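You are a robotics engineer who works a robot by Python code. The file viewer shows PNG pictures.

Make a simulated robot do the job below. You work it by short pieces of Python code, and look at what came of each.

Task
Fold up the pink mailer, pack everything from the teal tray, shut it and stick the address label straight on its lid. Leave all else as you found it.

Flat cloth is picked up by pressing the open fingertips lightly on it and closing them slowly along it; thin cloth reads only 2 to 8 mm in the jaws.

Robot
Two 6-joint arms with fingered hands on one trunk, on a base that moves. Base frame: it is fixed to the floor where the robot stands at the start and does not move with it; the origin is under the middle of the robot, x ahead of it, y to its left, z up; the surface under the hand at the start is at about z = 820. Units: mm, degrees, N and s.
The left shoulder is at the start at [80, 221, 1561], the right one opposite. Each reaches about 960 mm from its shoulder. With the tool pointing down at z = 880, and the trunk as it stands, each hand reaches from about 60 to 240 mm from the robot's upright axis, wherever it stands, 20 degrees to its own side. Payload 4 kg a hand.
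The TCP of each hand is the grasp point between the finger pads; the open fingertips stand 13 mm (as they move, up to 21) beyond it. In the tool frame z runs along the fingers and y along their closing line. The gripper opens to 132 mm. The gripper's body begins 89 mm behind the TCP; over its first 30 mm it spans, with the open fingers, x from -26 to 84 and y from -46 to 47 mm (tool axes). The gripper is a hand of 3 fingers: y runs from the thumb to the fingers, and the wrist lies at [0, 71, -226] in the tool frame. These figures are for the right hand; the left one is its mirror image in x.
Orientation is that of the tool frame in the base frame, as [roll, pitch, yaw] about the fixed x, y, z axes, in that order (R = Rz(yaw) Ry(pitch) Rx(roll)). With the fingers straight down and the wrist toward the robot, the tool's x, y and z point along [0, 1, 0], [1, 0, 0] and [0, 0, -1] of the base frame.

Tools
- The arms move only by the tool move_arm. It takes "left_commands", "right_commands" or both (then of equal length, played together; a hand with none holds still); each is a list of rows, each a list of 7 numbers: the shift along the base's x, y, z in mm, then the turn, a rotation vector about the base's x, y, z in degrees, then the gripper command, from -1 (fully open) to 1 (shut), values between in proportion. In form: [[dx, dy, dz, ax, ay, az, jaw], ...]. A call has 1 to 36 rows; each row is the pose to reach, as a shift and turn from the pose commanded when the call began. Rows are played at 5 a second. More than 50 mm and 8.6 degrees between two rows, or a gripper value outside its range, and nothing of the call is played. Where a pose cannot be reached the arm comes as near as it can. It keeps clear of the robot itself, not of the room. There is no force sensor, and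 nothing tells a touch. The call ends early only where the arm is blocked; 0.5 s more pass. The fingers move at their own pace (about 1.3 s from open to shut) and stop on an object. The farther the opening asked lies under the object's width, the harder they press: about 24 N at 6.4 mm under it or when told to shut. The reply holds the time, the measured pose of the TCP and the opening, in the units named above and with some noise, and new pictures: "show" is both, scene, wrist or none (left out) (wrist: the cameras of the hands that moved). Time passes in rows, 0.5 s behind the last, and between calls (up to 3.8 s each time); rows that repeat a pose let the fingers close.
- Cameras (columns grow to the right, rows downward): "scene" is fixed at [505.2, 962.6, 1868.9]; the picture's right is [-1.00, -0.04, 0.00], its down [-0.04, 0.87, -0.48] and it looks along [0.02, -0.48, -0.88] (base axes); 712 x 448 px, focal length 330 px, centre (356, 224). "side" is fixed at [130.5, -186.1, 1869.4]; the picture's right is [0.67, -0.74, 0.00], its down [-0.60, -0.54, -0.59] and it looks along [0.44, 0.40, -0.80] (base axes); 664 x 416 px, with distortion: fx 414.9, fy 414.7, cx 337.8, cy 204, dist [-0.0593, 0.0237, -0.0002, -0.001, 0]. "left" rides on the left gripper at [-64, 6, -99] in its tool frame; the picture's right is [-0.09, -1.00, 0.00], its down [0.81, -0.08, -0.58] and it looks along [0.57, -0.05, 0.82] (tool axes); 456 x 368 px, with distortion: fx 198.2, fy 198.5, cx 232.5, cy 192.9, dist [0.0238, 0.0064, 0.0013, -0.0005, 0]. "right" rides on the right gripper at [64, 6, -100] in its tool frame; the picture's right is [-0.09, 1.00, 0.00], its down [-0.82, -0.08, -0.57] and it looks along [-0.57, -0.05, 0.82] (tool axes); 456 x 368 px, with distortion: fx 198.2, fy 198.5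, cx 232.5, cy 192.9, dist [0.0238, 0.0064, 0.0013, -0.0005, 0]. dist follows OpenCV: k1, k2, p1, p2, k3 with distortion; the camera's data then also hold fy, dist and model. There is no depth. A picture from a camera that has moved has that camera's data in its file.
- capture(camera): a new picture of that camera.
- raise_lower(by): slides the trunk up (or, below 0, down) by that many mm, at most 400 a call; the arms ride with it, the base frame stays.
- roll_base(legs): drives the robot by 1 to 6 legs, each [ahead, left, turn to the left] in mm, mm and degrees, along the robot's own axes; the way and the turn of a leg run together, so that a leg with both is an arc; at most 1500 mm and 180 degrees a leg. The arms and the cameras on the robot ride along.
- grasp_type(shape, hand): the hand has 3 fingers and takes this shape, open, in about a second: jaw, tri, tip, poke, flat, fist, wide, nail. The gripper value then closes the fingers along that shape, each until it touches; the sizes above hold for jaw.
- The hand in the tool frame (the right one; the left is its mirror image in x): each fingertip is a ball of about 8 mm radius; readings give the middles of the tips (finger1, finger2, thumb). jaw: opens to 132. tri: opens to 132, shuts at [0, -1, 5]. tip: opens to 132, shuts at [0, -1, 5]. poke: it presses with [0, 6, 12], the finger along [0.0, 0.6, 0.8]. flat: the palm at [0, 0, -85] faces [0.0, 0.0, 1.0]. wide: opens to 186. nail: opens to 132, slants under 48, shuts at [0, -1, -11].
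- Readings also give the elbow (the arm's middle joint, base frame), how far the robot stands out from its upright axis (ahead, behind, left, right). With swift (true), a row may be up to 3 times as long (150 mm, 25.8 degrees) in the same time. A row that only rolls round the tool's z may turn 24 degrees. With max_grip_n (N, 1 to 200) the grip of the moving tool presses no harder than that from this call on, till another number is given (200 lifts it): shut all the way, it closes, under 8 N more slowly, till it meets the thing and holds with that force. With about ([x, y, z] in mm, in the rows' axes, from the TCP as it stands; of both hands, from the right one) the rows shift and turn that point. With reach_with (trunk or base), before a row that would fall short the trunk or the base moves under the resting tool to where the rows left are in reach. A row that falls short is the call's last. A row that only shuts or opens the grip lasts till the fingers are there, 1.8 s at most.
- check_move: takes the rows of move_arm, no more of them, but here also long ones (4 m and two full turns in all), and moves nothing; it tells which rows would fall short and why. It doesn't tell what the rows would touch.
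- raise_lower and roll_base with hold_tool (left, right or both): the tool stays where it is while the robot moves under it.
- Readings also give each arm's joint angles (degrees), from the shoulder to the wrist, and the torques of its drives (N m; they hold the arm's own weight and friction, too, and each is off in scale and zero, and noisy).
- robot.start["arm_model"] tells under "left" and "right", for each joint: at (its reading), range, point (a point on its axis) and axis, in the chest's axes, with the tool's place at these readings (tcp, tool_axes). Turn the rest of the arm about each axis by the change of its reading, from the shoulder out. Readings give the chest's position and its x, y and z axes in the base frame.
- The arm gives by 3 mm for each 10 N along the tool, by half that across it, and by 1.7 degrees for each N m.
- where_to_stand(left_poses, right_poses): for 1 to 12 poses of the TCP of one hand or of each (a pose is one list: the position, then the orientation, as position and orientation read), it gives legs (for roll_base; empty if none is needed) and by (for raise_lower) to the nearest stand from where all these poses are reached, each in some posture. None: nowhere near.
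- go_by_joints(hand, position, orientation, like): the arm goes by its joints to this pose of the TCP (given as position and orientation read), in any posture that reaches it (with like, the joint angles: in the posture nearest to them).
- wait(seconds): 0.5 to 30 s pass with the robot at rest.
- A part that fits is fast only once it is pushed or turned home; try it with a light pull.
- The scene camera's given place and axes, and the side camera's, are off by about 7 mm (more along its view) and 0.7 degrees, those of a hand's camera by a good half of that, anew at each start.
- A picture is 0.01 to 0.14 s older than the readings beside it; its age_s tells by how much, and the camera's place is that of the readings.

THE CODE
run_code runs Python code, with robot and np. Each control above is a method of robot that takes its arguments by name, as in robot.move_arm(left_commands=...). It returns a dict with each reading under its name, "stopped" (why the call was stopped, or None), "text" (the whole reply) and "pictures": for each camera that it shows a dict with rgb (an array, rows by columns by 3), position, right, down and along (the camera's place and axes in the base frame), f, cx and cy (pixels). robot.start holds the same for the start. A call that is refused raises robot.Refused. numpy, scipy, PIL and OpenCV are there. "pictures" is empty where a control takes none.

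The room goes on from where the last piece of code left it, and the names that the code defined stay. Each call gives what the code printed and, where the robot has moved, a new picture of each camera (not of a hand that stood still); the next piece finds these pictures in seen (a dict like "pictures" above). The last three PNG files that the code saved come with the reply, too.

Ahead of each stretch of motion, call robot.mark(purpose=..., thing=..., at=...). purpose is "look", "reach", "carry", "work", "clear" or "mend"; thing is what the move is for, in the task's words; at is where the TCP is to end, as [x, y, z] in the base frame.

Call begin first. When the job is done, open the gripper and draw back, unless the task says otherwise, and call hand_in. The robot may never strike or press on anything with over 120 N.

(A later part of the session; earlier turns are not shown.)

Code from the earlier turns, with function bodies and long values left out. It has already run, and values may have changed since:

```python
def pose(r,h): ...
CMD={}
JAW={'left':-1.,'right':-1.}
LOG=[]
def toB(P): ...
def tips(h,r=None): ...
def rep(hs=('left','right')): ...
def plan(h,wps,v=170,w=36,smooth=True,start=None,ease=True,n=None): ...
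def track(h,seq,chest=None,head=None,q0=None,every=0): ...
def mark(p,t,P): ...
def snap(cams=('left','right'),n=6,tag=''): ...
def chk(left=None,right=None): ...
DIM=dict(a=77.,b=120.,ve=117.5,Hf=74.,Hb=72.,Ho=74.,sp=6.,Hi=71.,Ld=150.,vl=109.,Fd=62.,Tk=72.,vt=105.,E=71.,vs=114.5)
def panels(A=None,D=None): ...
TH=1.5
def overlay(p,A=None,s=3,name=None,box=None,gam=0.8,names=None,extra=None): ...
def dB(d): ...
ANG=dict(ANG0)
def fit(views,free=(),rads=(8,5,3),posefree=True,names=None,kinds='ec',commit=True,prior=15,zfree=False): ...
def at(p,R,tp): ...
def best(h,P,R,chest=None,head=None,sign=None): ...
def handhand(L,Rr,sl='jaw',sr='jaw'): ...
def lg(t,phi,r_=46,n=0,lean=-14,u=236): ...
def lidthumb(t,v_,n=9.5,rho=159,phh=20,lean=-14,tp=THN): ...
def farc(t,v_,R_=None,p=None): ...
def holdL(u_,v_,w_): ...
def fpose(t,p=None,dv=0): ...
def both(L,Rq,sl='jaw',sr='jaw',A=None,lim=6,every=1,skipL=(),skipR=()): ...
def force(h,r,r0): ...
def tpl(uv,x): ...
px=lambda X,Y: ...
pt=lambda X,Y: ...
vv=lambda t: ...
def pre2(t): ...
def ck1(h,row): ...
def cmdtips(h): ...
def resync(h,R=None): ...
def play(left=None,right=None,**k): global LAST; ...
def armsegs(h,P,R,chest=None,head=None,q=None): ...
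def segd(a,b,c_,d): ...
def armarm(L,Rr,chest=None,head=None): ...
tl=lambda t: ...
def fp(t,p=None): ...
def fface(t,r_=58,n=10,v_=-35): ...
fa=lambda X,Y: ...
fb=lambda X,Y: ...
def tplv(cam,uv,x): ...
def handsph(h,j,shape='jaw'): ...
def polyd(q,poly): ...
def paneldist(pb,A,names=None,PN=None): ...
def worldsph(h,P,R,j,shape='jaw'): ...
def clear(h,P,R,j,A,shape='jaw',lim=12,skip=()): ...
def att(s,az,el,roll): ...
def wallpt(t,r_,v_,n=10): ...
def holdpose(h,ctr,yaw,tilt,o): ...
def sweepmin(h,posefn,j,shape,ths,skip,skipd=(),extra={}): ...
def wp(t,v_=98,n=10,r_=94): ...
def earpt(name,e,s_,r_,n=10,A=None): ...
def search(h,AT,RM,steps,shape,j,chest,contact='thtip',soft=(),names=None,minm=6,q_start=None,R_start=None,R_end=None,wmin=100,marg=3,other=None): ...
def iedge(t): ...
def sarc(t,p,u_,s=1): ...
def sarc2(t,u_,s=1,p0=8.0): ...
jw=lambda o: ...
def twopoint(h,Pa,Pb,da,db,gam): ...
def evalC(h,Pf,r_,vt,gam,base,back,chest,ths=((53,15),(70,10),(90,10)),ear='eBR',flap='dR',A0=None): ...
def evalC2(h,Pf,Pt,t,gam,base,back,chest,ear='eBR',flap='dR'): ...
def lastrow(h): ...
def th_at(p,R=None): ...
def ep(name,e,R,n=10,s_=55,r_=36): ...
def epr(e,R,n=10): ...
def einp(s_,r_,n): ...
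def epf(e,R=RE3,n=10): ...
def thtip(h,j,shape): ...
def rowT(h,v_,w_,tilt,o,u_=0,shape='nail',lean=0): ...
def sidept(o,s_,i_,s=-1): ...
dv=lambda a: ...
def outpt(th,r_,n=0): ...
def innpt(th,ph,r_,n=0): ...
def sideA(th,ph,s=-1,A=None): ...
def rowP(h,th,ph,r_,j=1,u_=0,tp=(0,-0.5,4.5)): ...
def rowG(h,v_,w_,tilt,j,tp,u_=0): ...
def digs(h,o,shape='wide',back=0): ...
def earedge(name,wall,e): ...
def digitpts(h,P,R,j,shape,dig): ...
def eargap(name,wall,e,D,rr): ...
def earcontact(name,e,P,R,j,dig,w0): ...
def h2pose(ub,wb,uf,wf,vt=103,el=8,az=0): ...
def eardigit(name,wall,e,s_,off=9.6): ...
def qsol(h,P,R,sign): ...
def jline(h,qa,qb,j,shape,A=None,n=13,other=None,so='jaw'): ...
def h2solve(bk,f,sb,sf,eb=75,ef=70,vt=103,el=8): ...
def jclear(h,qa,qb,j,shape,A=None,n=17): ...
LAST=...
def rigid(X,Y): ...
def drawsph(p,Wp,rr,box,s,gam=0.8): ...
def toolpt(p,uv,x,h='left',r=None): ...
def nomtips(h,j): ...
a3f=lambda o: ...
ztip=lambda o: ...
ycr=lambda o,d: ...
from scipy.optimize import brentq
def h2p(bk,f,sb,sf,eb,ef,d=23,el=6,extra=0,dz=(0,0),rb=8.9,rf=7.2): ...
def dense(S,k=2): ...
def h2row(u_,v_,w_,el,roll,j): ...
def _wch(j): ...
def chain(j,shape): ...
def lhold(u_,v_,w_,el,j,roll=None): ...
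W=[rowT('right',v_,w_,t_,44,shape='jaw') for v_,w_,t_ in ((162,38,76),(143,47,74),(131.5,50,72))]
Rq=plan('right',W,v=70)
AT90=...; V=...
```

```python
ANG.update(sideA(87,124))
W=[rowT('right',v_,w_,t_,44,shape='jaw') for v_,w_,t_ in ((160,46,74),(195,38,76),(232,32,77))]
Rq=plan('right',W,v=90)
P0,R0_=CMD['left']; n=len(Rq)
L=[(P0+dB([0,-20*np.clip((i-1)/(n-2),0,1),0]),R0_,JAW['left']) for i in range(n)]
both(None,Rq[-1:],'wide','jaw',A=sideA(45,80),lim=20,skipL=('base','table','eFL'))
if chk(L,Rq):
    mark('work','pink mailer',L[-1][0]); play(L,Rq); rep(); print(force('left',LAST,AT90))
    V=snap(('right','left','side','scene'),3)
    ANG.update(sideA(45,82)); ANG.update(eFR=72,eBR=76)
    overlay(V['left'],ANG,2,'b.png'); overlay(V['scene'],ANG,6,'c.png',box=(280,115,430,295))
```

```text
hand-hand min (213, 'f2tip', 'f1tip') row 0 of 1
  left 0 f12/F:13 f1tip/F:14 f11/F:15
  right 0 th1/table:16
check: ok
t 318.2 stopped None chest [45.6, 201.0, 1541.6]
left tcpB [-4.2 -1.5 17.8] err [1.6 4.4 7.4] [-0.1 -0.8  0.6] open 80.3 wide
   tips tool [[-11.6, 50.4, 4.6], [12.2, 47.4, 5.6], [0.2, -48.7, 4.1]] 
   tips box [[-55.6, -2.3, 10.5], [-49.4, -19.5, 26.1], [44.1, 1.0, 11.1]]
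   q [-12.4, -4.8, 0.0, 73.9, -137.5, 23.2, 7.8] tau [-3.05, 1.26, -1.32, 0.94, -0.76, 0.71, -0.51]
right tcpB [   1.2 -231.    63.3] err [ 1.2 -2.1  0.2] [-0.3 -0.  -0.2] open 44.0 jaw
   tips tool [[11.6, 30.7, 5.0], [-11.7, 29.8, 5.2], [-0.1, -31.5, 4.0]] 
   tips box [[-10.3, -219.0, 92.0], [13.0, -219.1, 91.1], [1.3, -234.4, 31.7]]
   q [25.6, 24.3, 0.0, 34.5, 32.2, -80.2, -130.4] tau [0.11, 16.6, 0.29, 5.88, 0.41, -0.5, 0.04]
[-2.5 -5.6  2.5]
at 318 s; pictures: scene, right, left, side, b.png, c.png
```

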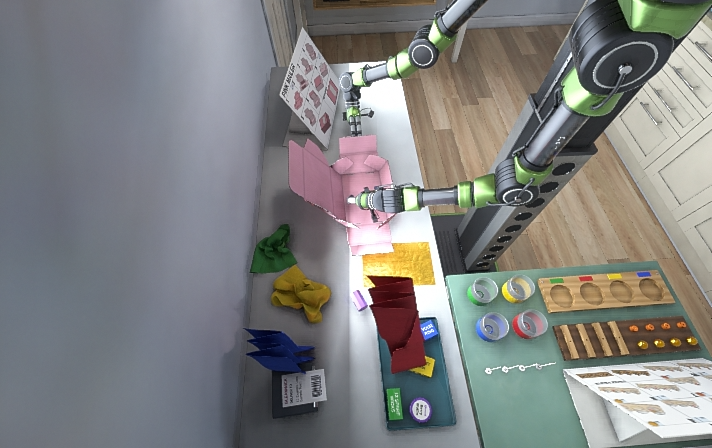

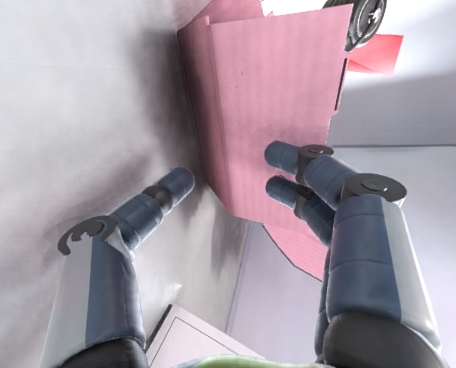

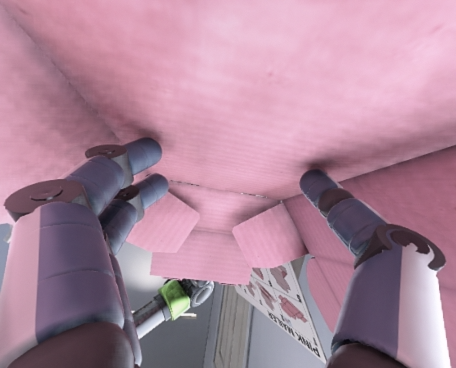

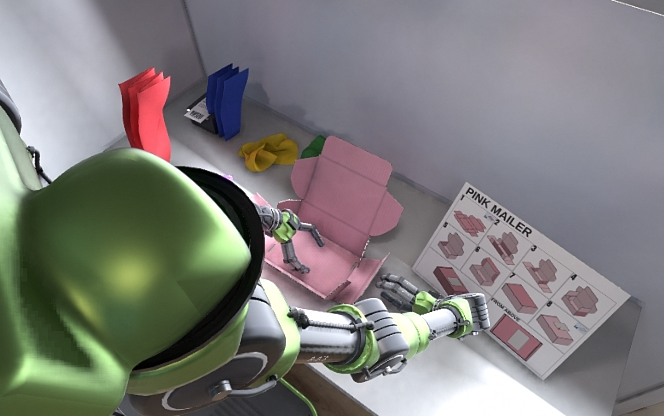

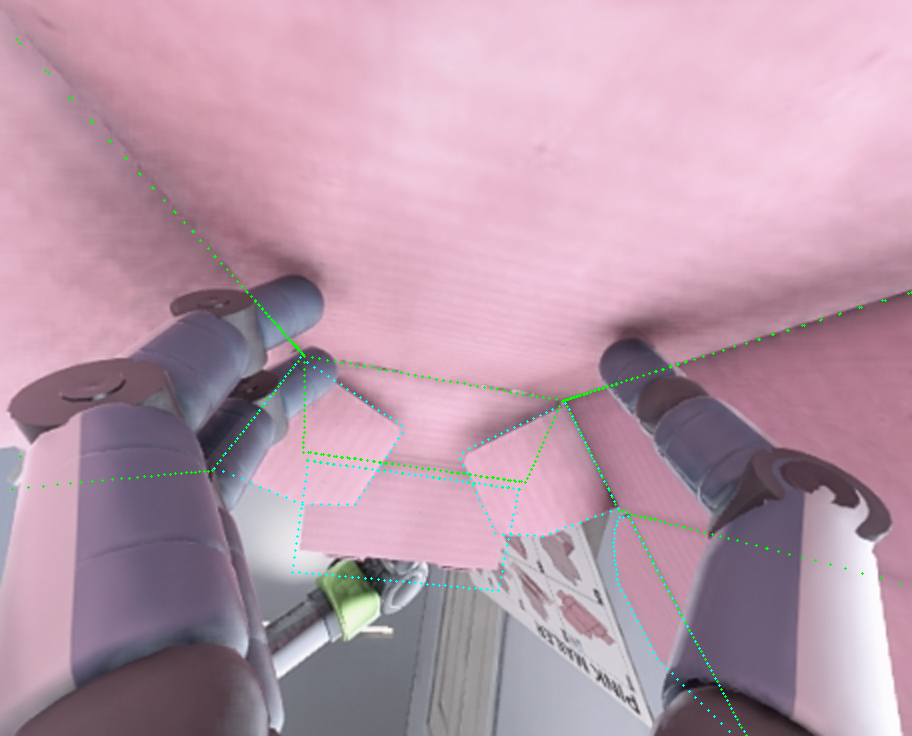

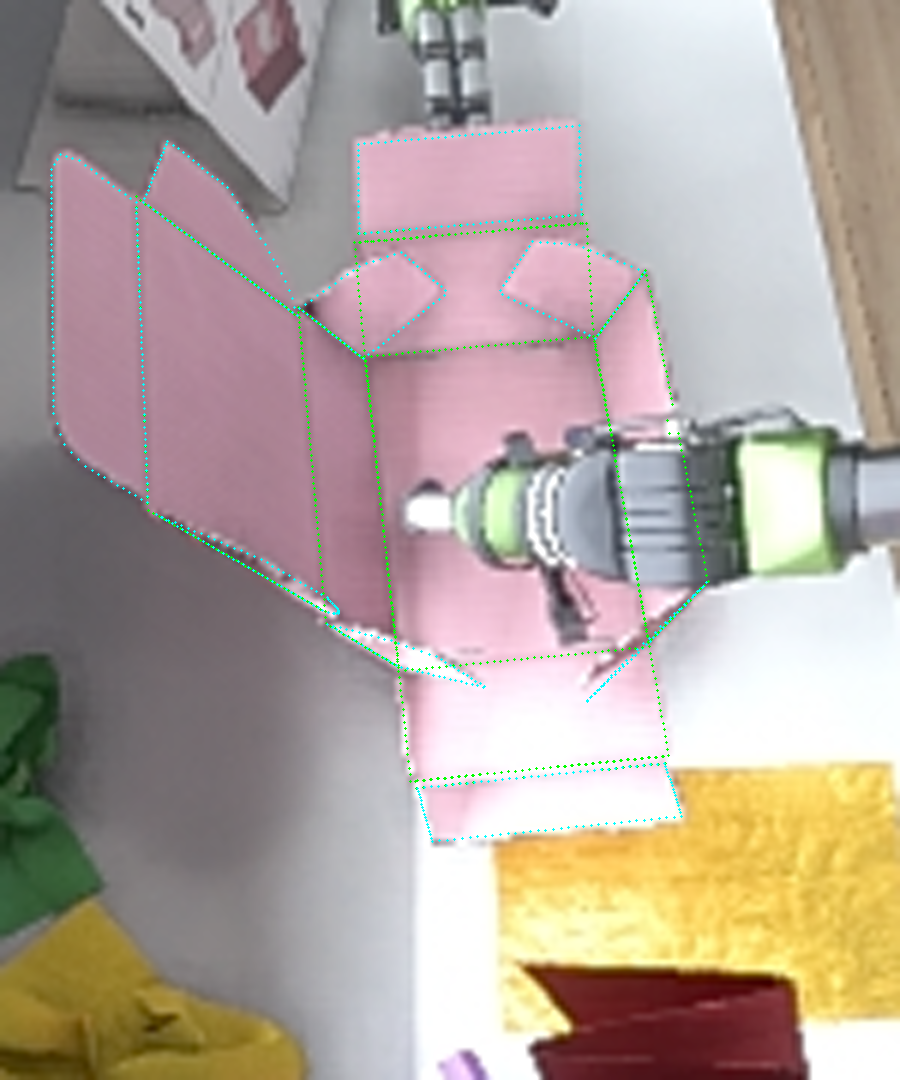

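```python
ANG.update(sideA(38,74))
fit([V['right'],V['left'],V['side'],V['scene']],free=('F','Bk','eFR','eBR','oR','sR','iR','eBL','eFL'),rads=(10,6,3))
ps=ANG['sR']+ANG['iR']; ANG.update(sR=ps/2,iR=ps/2)
def pushed(name,h,row,shape,e0,A=None,e1=150,step=1):
    nm,pb,rr=worldsph(h,*row,shape); A=dict(A or ANG)
    for e in np.arange(e0,e1,step):
        A[name]=e; d=paneldist(pb,A,(name,))[name]-rr
        if d.min()>-0.2: 
            T=panels(A)[name][0]; i=d.argmin(); loc=(pb[i]-[0,0,TH]-T[:3,3])@T[:3,:3]; return e,nm[i],round(abs(loc[1])-DIM['ve']),round(abs(loc[0])-DIM['a']),round(d.min())
def lpush(v_,w_=56,u_=2,el=46,az=0,j=jw(90)):
    F,T=chain(j,'wide'); th=np.array([0,*T[-1]]); fi=np.array([12,*F[-1]])
    return (*at([u_,v_,w_],att(1,az,el,88),(th+fi)/2),j)
for az in (0,-5):
    e=[ANG['eFL'],ANG['eBL']]
    for v_ in (175,160,140,120,100,88,80,74):
        r=lpush(v_,az=az); a_=pushed('eFL','left',r,'wide',e[0]); b_=pushed('eBL','left',r,'wide',e[1]); e=[a_[0],b_[0]]
        print(az,v_,a_,b_,clear('left',*r,{**ANG,'eFL':e[0],'eBL':e[1]},'wide',10,skip=('eFL','eBL')),round(best('left',*r[:2],sign=1)[0]))
```

```text
fit n [55, 158, 330, 374] med 0.22 c [514.54 258.95 822.  ] yaw 8.96 {'F': 66.0, 'Bk': 56.3, 'eFR': 71.8, 'eBR': 77.1, 'oR': 37.0, 'sR': 11.6, 'iR': 29.1, 'eBL': 58.4, 'eFL': 46.3}
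0 175 (52.31746330203582, 'f2tip', 71, 43, 1) (58.35572871669366, 'thtip', 74, 28, 19)  42
0 160 (63.31746330203582, 'f2tip', 61, 43, 1) (58.35572871669366, 'thtip', 66, 28, 7)  42
0 140 (82.31746330203582, 'f2tip', 52, 43, 0) (69.35572871669366, 'thtip', 55, 28, 0)  41
0 120 (105.31746330203582, 'f2tip', 49, 43, 0) (91.35572871669366, 'thtip', 47, 28, 0)  41
0 100 (125.31746330203582, 'f2tip', 54, 43, 0) (115.35572871669366, 'thtip', 48, 28, 0)  40
0 88 (135.31746330203583, 'f2tip', 60, 43, 1) (127.35572871669366, 'thtip', 52, 28, 0)  39
0 80 (140.31746330203583, 'f2tip', 65, 43, 1) (133.3557287166936, 'thtip', 56, 28, 0)  38
0 74 (143.31746330203583, 'f2tip', 69, 43, 1) (138.3557287166936, 'thtip', 59, 28, 1)  38
-5 175 (49.31746330203582, 'f2tip', 74, 43, 1) (58.35572871669366, 'thtip', 71, 28, 16)  43
-5 160 (59.31746330203582, 'f2tip', 64, 43, 0) (58.35572871669366, 'thtip', 63, 28, 3)  42
-5 140 (77.31746330203582, 'f2tip', 53, 43, 0) (73.35572871669366, 'thtip', 52, 28, 0)  42
-5 120 (100.31746330203582, 'f2tip', 49, 43, 0) (97.35572871669366, 'thtip', 46, 28, 0)  42
-5 100 (121.31746330203582, 'f2tip', 52, 43, 0) (120.35572871669366, 'thtip', 49, 28, 0)  41
-5 88 (132.31746330203583, 'f2tip', 57, 43, 1) (131.35572871669365, 'thtip', 54, 28, 0)  41
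-5 80 (137.31746330203583, 'f2tip', 62, 43, 0) (137.35572871669365, 'thtip', 58, 28, 1)  40
-5 74 (141.31746330203583, 'f2tip', 66, 43, 1) (141.35572871669365, 'thtip', 62, 28, 1)  40
at 318 s; pictures: none, as the robot has not moved
```

```python
jp=jw(88)
LP=lambda v_,w_=49:lpush(v_,w_,2,46,-5,jp)
P0,R0_=CMD['left']
L=plan('left',[(P0+dB([2,6,30]),None,None),LP(40,98),LP(110,114),LP(170,100),LP(184,70),LP(182,50)],v=150)
Rq=plan('right',[rowT('right',250,70,70,44,shape='jaw'),rowT('right',235,135,52,44,shape='jaw'),rowT('right',150,146,38,44,shape='jaw'),rowT('right',78,95,30,44,shape='jaw'),rowT('right',60,30,28,44,shape='jaw'),(*rowT('right',58,12,28,44,shape='jaw'),60),(*rowT('right',58,3,28,44,shape='jaw'),35)],v=170)
print(len(L),len(Rq)); both(L,Rq,'wide','jaw',lim=9,skipL=('base','table'),skipR=('base','table')); track('left',L); track('right',Rq)
print(min(armarm(a,b) for a,b in zip(L+[L[-1]]*9,Rq)), armarm(LP(84),Rq[-1]),handhand(LP(84),Rq[-1],'wide','jaw'))
```

```text
11 15
hand-hand min (172, 'f2tip', 'f1tip') row 12 of 15
  left 9 f2tip/eFL:6
  left 10 f2tip/eFL:4 f22/eFL:7
left 11 rows, margin 23.3 max step 7.6 end [  23.   -1.   75. -121.   59.  -32.]
right 15 rows, margin 12.1 max step 17.9 end [-21.  10.  69. -12. -83. -70.]
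350 252 (79, 'f2tip', 'f12')
at 318 s; pictures: none, as the robot has not moved
```

```python
if chk(L,Rq):
    mark('mend','pink mailer: left ears',L[-1][0]); play(L,Rq); rep()
    V=snap(('right','left','side','scene'),3)
    fit([V['right'],V['left'],V['side'],V['scene']],free=('F','Bk','eBL','eFL','eFR','eBR'),rads=(10,6,3))
    overlay(V['left'],ANG,2,'a.png'); overlay(V['right'],ANG,2,'b.png')
```

```text
check: ok
t 322.5 stopped None chest [46.2, 202.1, 1542.8]
left tcpB [  0.7 190.3  49.5] err [-1.2  0.8  0.4] [-0.1  0.2  0.4] open 86.8 wide
   tips tool [[-12.6, 51.9, 4.5], [11.9, 50.8, 6.0], [-0.4, -52.3, 4.8]] 
   tips box [[-51.1, 199.1, 38.9], [-50.6, 180.4, 54.9], [52.6, 184.3, 44.3]]
   q [23.3, -1.9, 0.0, 75.9, -121.2, 59.5, -31.5] tau [-1.57, 7.84, -1.34, 6.5, 0.77, 0.05, -0.08]
right tcpB [  0.2 -34.   27.5] err [ 0.2 -1.5  6.4] [-0.9 -0.3 -0.1] open 42.6 jaw
   tips tool [[11.6, 30.7, 5.0], [-11.7, 29.8, 5.2], [-0.3, -28.7, 4.2]] 
   tips box [[-11.4, -4.4, 37.0], [11.9, -5.1, 36.5], [0.5, -57.6, 10.7]]
   q [-21.8, 8.9, 0.0, 71.5, -12.3, -84.5, -69.7] tau [-0.99, 9.25, 0.43, 3.81, -0.31, 0.73, 0.3]
fit n [81, 165, 303, 362] med 0.28 c [514.77 259.2  822.  ] yaw 9.12 {'F': 66.0, 'Bk': 56.5, 'eBL': 59.3, 'eFL': 52.7, 'eFR': 99.6, 'eBR': 76.8}
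at 323 s; pictures: scene, right, left, side, a.png, b.png
```

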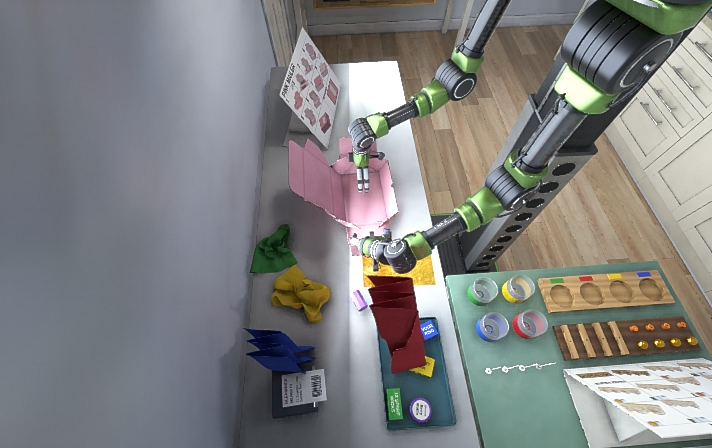

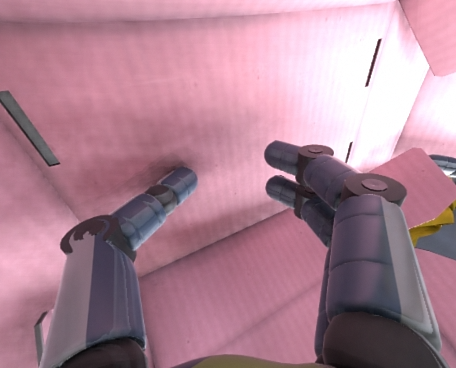

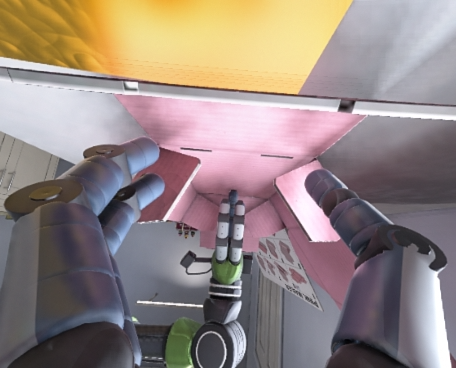

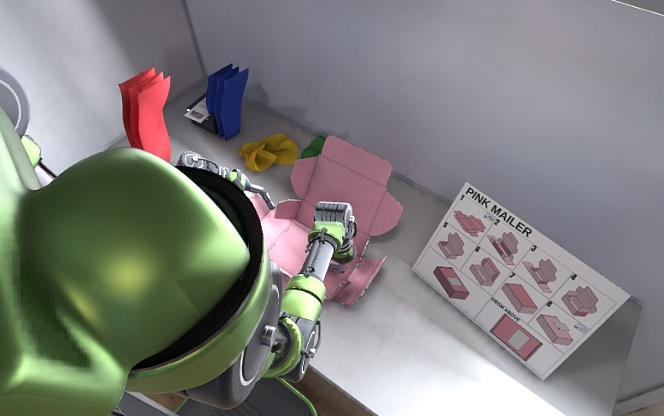

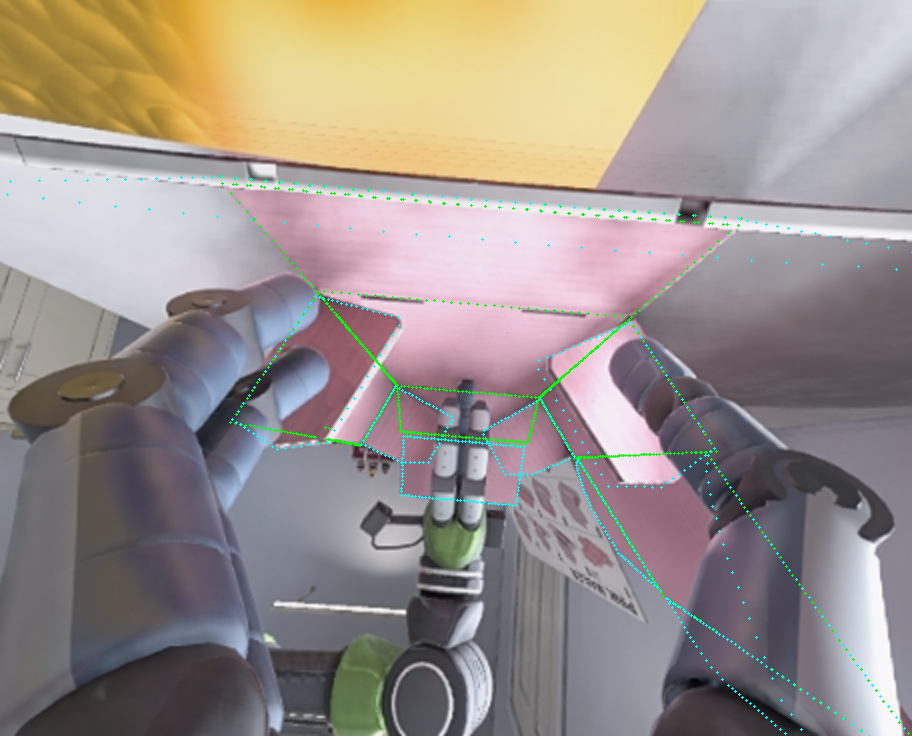

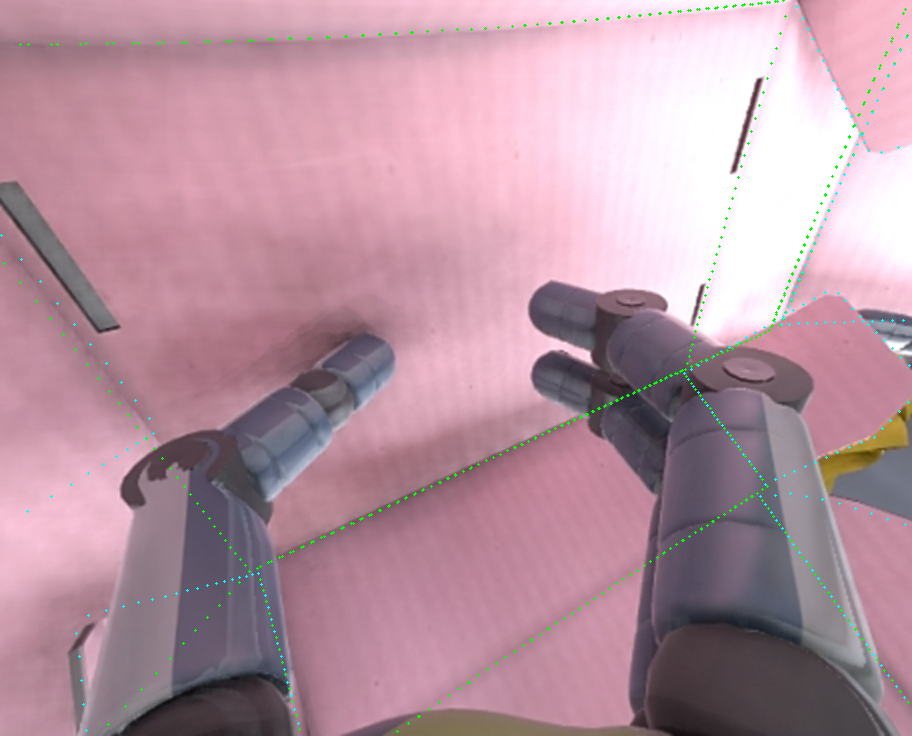

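```python
ANG.update(eFR=72,eBR=77)
L=plan('left',[LP(130,50),LP(86,48)],v=90)
if chk(left=L):
    mark('mend','pink mailer: left ears',L[-1][0]); play(left=L); rep(('left',))
    V=snap(('right','left','side','scene'),3)
    ANG.update(eFL=130,eBL=130)
    fit([V['right'],V['left'],V['side'],V['scene']],free=('F','Bk','eBL','eFL'),rads=(14,10,6,3))
    overlay(V['left'],ANG,2,'a.png'); overlay(V['right'],ANG,2,'b.png')
```

```text
check: ok
t 325.2 stopped None chest [45.9, 202.6, 1542.7]
left tcpB [ 1.2 93.5 47.6] err [-0.8  0.   0.5] [-0.   0.1  0.1] open 91.2 wide
   tips tool [[-11.6, 50.8, 5.1], [11.4, 53.2, 5.7], [0.0, -53.4, 5.4]] 
   tips box [[-49.5, 101.4, 37.2], [-52.5, 84.6, 52.8], [54.1, 86.5, 42.3]]
   q [7.1, -4.7, 0.0, 78.6, -122.8, 46.2, -21.3] tau [-1.95, 5.9, -1.57, 6.83, 0.63, -0.01, 0.03]
fit n [102, 129, 249, 349] med 0.30 c [515.   259.66 822.  ] yaw 9.04 {'F': 62.7, 'Bk': 52.4, 'eBL': 111.8, 'eFL': 136.6}
at 326 s; pictures: scene, left, side, a.png, b.png
```

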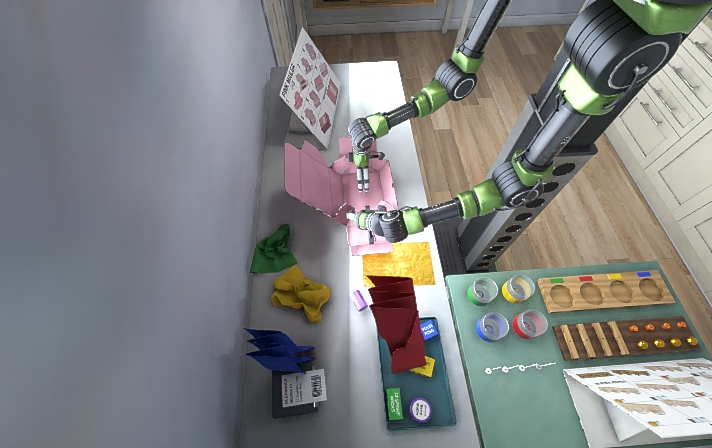

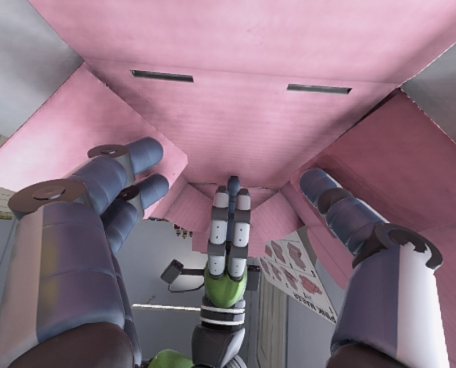

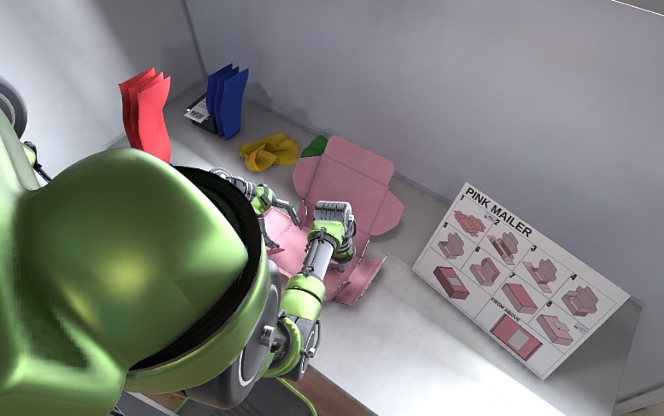

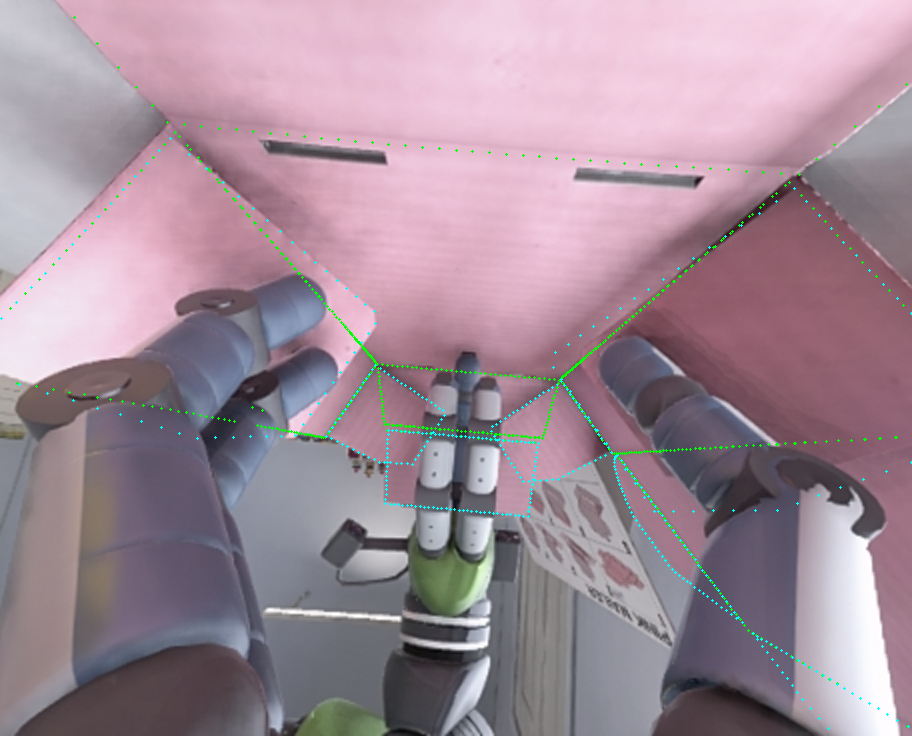

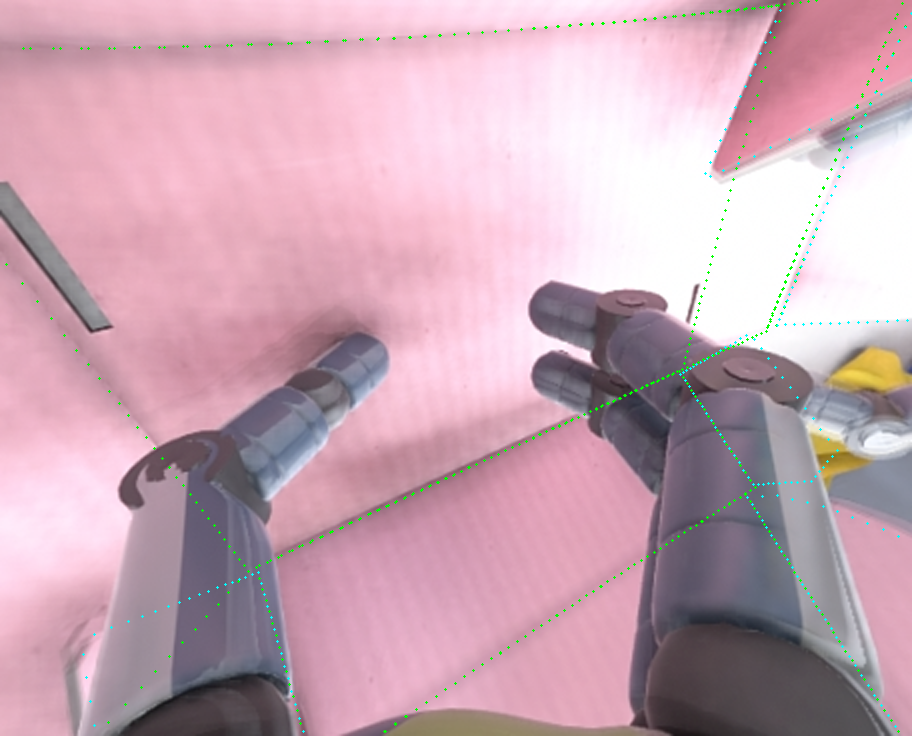

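```python
ANG.update(eFL=70,eBL=72,F=65,Bk=56)
jl=jw(118); YC=59.0
def corner(name,wall,e): return earedge(name,wall,e)[0][4]
def hrow(thumb,dfing,el,j=None,y=YC):
    """thumb crossing at box point 'thumb'; lower finger crossing dfing higher"""
    th=np.array([0,-y,-34.]); fi=np.array([-12,y,-34.])
    roll=brentq(lambda ro:(att(1,0,el,ro)@(fi-th))[2]-dfing,50,130)
    return (*at(thumb,att(1,0,el,roll),th),jl if j is None else j)
cb=corner('eBL',56,72); print(cb,corner('eFL',65,70))
HOVER=hrow(cb+[2.5,0,7+7],4,4)
L=plan('left',[LP(125,52),LP(158,70),(*lhold(8,140,104,30,jw(104))[:2],jw(104)),hrow(cb+[-4,10,7+22],3,12),HOVER],v=110,w=36)
both(L,None,'wide','jaw',lim=8,skipR=('base','table')); track('left',L)
if chk(left=L):
    mark('reach','pink mailer: left ears',L[-1][0]); play(left=L); rep(('left',)); HOVL=LAST
    V=snap(('right','left','side','scene'),3)
    fit([V['right'],V['left'],V['side'],V['scene']],free=('F','Bk','eBL','eFL','dL'),rads=(14,10,6,3))
    overlay(V['left'],ANG,2,'a.png'); print(nomtips('left',jl)[0])
```

```text
[ 77.06 132.69  81.9 ] [-65.14 134.24  81.04]
hand-hand min (91, 'f2tip', 'f12') row 0 of 11
  left 0 th1/eBL:-10 f11/eFL:-9 th0/eBL:-6 f12/eFL:-4 f21/eFL:1 f10/eFL:3
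  left 1 th2/eBL:-10 f21/eFL:-10 f1tip/eFL:-9 th1/eBL:-7 f12/eFL:-6 f22/eFL:-5 thtip/eBL:4 f11/eFL:6
  left 2 f2tip/eFL:-8 f22/eFL:-5 thtip/eBL:-2 th2/eBL:1
  left 3 f2tip/eFL:7
  left 4 f2tip/eFL:8
  left 10 th1/eBL:3 cam/iL:7
left 11 rows, margin 33.6 max step 10.8 end [ 18.   8.  47. -82.  65. -32.]
check: ok
t 329.1 stopped None chest [45.5, 202.1, 1542.2]
left tcpB [ 20.7  97.8 100.7] err [-0.4 -0.4 -0.8] [-0.1  0.  -0. ] open 120.1 wide
   tips tool [[-12.2, 67.5, 5.8], [12.5, 67.2, 6.9], [0.2, -67.7, 4.5]] 
   tips box [[-47.8, 92.2, 97.4], [-44.2, 89.5, 121.7], [87.8, 93.9, 91.4]]
   q [18.6, 7.1, 0.0, 48.0, -82.3, 65.2, -31.4] tau [-1.44, 10.11, -1.46, 5.05, 0.75, 0.64, 0.08]
fit n [102, 142, 276, 339] med 0.23 c [515.11 259.48 822.  ] yaw 8.94 {'F': 62.4, 'Bk': 51.7, 'eBL': 73.1, 'eFL': 70.4, 'dL': 50.8}
[[-12.2  67.1   5.6]
 [ 12.   67.5   5.4]
 [ -0.1 -67.5   4.2]]
at 329 s; pictures: scene, left, side, a.png
```

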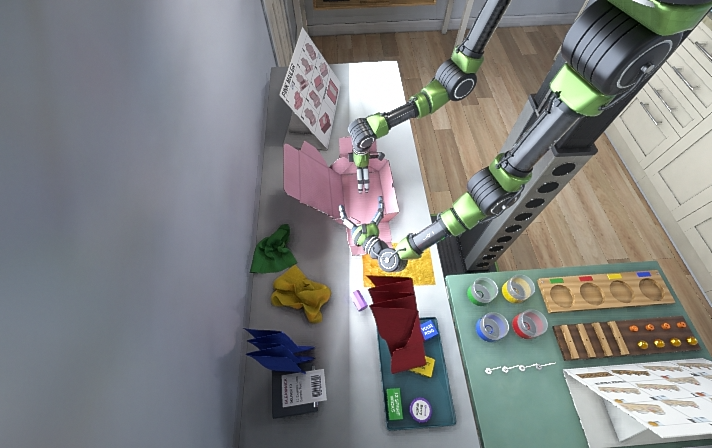

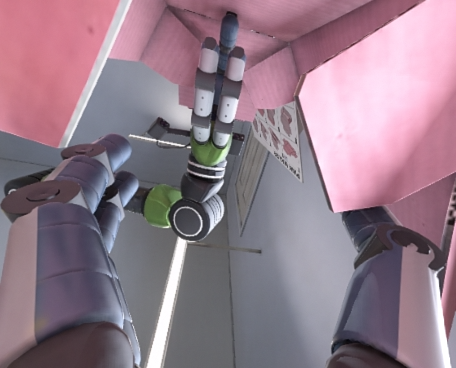

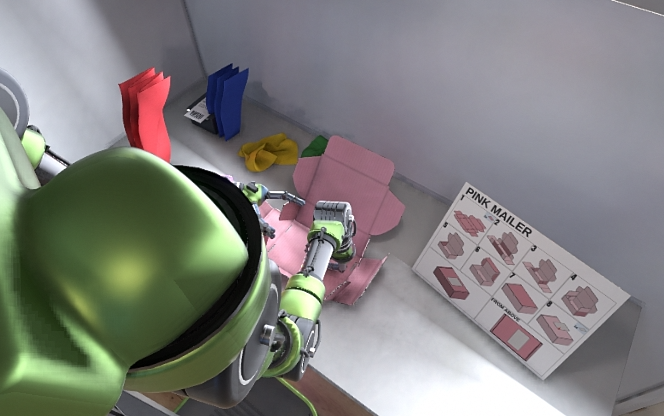

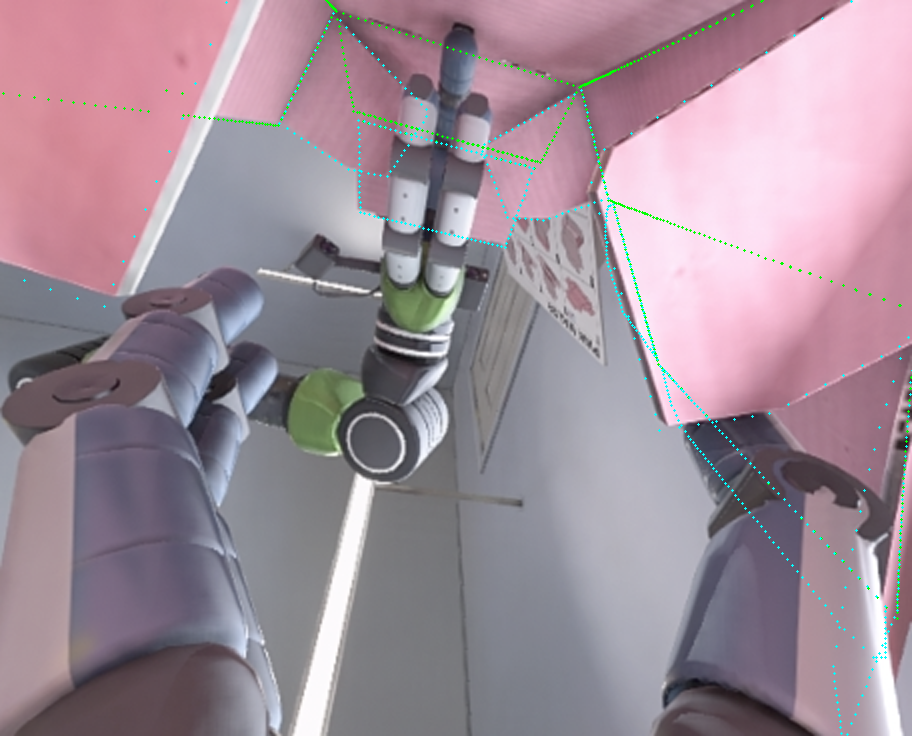

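```python
YC=61.7
L=[hrow(corner('eBL',51.7,73)+[4.5,0,9.5],5,4,y=YC)]
for th,e,off,df in ((51.7,73,(4,0,5.5),7),(54,74,(3.5,0,5),8),(58,75,(3,0,4.8),8),(62,76,(2.5,0,4.8),8),(66,77,(2,0,4.8),8.5),(69.5,78,(1.5,0,4.8),9),(72.5,78,(1,0,4.8),10)):
    L.append(hrow(corner('eBL',th,e)+off,df,4,y=YC))
P,R,_=L[-1]; print('finger',toB(P+R@[-12,YC,-34]),corner('eFL',62.4,70))
if chk(left=L):
    mark('work','pink mailer: back wall',L[-1][0]); play(left=L); rep(('left',)); print(force('left',LAST,HOVL))
    V=snap(('right','left','side','scene'),3); ANG.update(Bk=72,eBL=77)
    fit([V['right'],V['left'],V['side'],V['scene']],free=('F','Bk','eBL','eFL'),rads=(14,10,6,3))
    overlay(V['left'],ANG,2,'a.png'); P,R=pose(LAST,'left')
    print('thumb',toB(P+R@[0,-YC,-34]),corner('eBL',ANG['Bk'],ANG['eBL'])); print('finger',toB(P+R@[-12,YC,-34]),corner('eFL',ANG['F'],ANG['eFL']))
```

```text
finger [-69.68 127.24  93.9 ] [-68.77 134.24  81.49]
check: ok
t 331.3 stopped None chest [45.0, 201.9, 1542.3]
left tcpB [-8.1 93.6 92.8] err [-1.2  0.4  0.4] [ 0.1 -0.3 -0. ] open 116.8 wide
   tips tool [[-12.2, 67.5, 5.8], [12.1, 66.8, 4.6], [0.2, -67.7, 4.5]] 
   tips box [[-76.7, 87.8, 92.0], [-71.8, 87.4, 115.8], [58.7, 89.9, 81.1]]
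   q [19.0, 2.7, 0.0, 52.6, -83.9, 64.7, -29.2] tau [-1.82, 6.04, -1.29, 4.44, 0.1, 0.09, -0.03]
[-2.3 -0.2 -4.2]
fit n [97, 216, 266, 179] med 0.30 c [515.06 258.99 822.  ] yaw 9.07 {'F': 62.2, 'Bk': 76.3, 'eBL': 77.6, 'eFL': 72.9}
thumb [ 53.14 128.64  84.63] [ 47.93 128.29  77.35]
finger [-70.49 128.24  94.01] [-68.37 132.02  81.89]
at 331 s; pictures: scene, left, side, a.png
```

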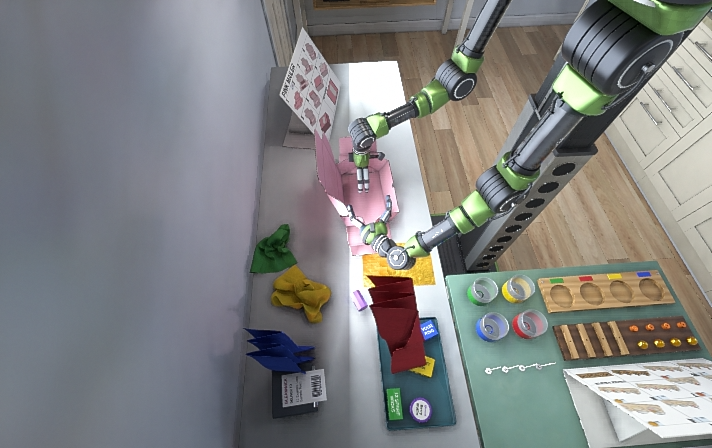

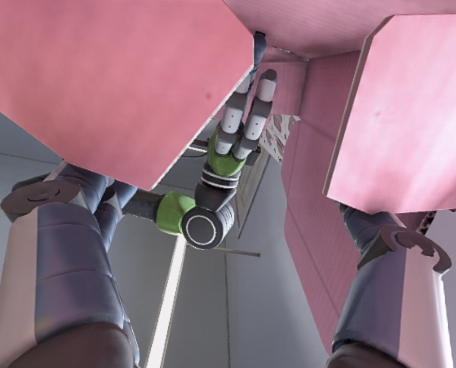

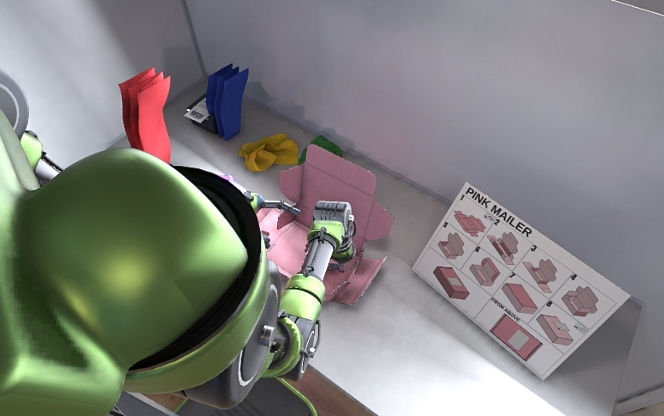

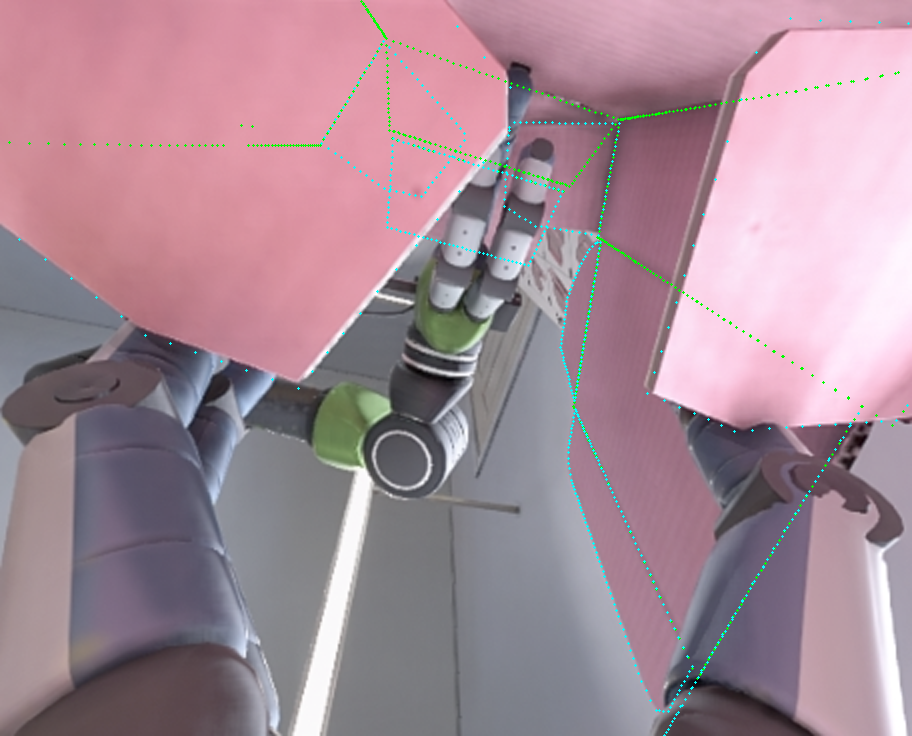

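```python
P0,R0_=CMD['left']; t0=toB(P0+R0_@[0,-YC,-34]); print(t0)
L=[hrow(t0+d,df,4,y=YC) for d,df in (([0,0,0],6),([0,0.5,0],2.5),([0,0.5,-0.2],0),([2,0,-0.4],-0.3),([4.5,-0.7,-0.6],-0.6),([7,-1.5,-0.8],-0.9))]
if chk(left=L):
    mark('work','pink mailer: front wall',L[-1][0]); play(left=L); rep(('left',)); print(force('left',LAST,HOVL))
    V=snap(('right','left','side','scene'),3); ANG.update(Bk=78,F=67,eFL=77)
    fit([V['right'],V['left'],V['side'],V['scene']],free=('F','Bk','eBL','eFL','oR','eBR'),rads=(10,6,3))
    overlay(V['left'],ANG,2,'a.png'); P,R=pose(LAST,'left')
    print('thumb',toB(P+R@[0,-YC,-34]),corner('eBL',ANG['Bk'],ANG['eBL'])); print('finger',toB(P+R@[-12,YC,-34]),corner('eFL',ANG['F'],ANG['eFL']))
    overlay(V['scene'],ANG,6,'c.png',box=(290,115,440,295))
```

```text
[ 54.31 128.28  83.9 ]
check: ok
t 333.0 stopped None chest [44.7, 203.0, 1542.5]
left tcpB [-0.2 93.5 88.7] err [-0.1  1.   2.5] [ 0.4 -0.2  0. ] open 118.6 wide
   tips tool [[-11.2, 66.3, 5.0], [12.1, 66.8, 4.6], [0.2, -67.7, 4.5]] 
   tips box [[-67.2, 88.9, 82.8], [-65.8, 87.5, 106.0], [67.3, 89.5, 82.9]]
   q [18.6, 5.3, 0.0, 47.2, -79.5, 66.2, -37.5] tau [-1.95, 5.71, -1.46, 2.77, -0.67, -0.39, -0.57]
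[-1.5 -0.8 -8.1]
fit n [93, 170, 257, 262] med 0.27 c [515.22 259.2  822.  ] yaw 9.00 {'F': 68.2, 'Bk': 71.7, 'eBL': 79.4, 'eFL': 72.6, 'oR': 36.5, 'eBR': 85.9}
thumb [ 60.88 127.75  86.08] [ 53.81 126.82  79.53]
finger [-63.09 127.61  84.54] [-60.07 132.19  80.56]
at 333 s; pictures: scene, left, side, a.png, c.png
```

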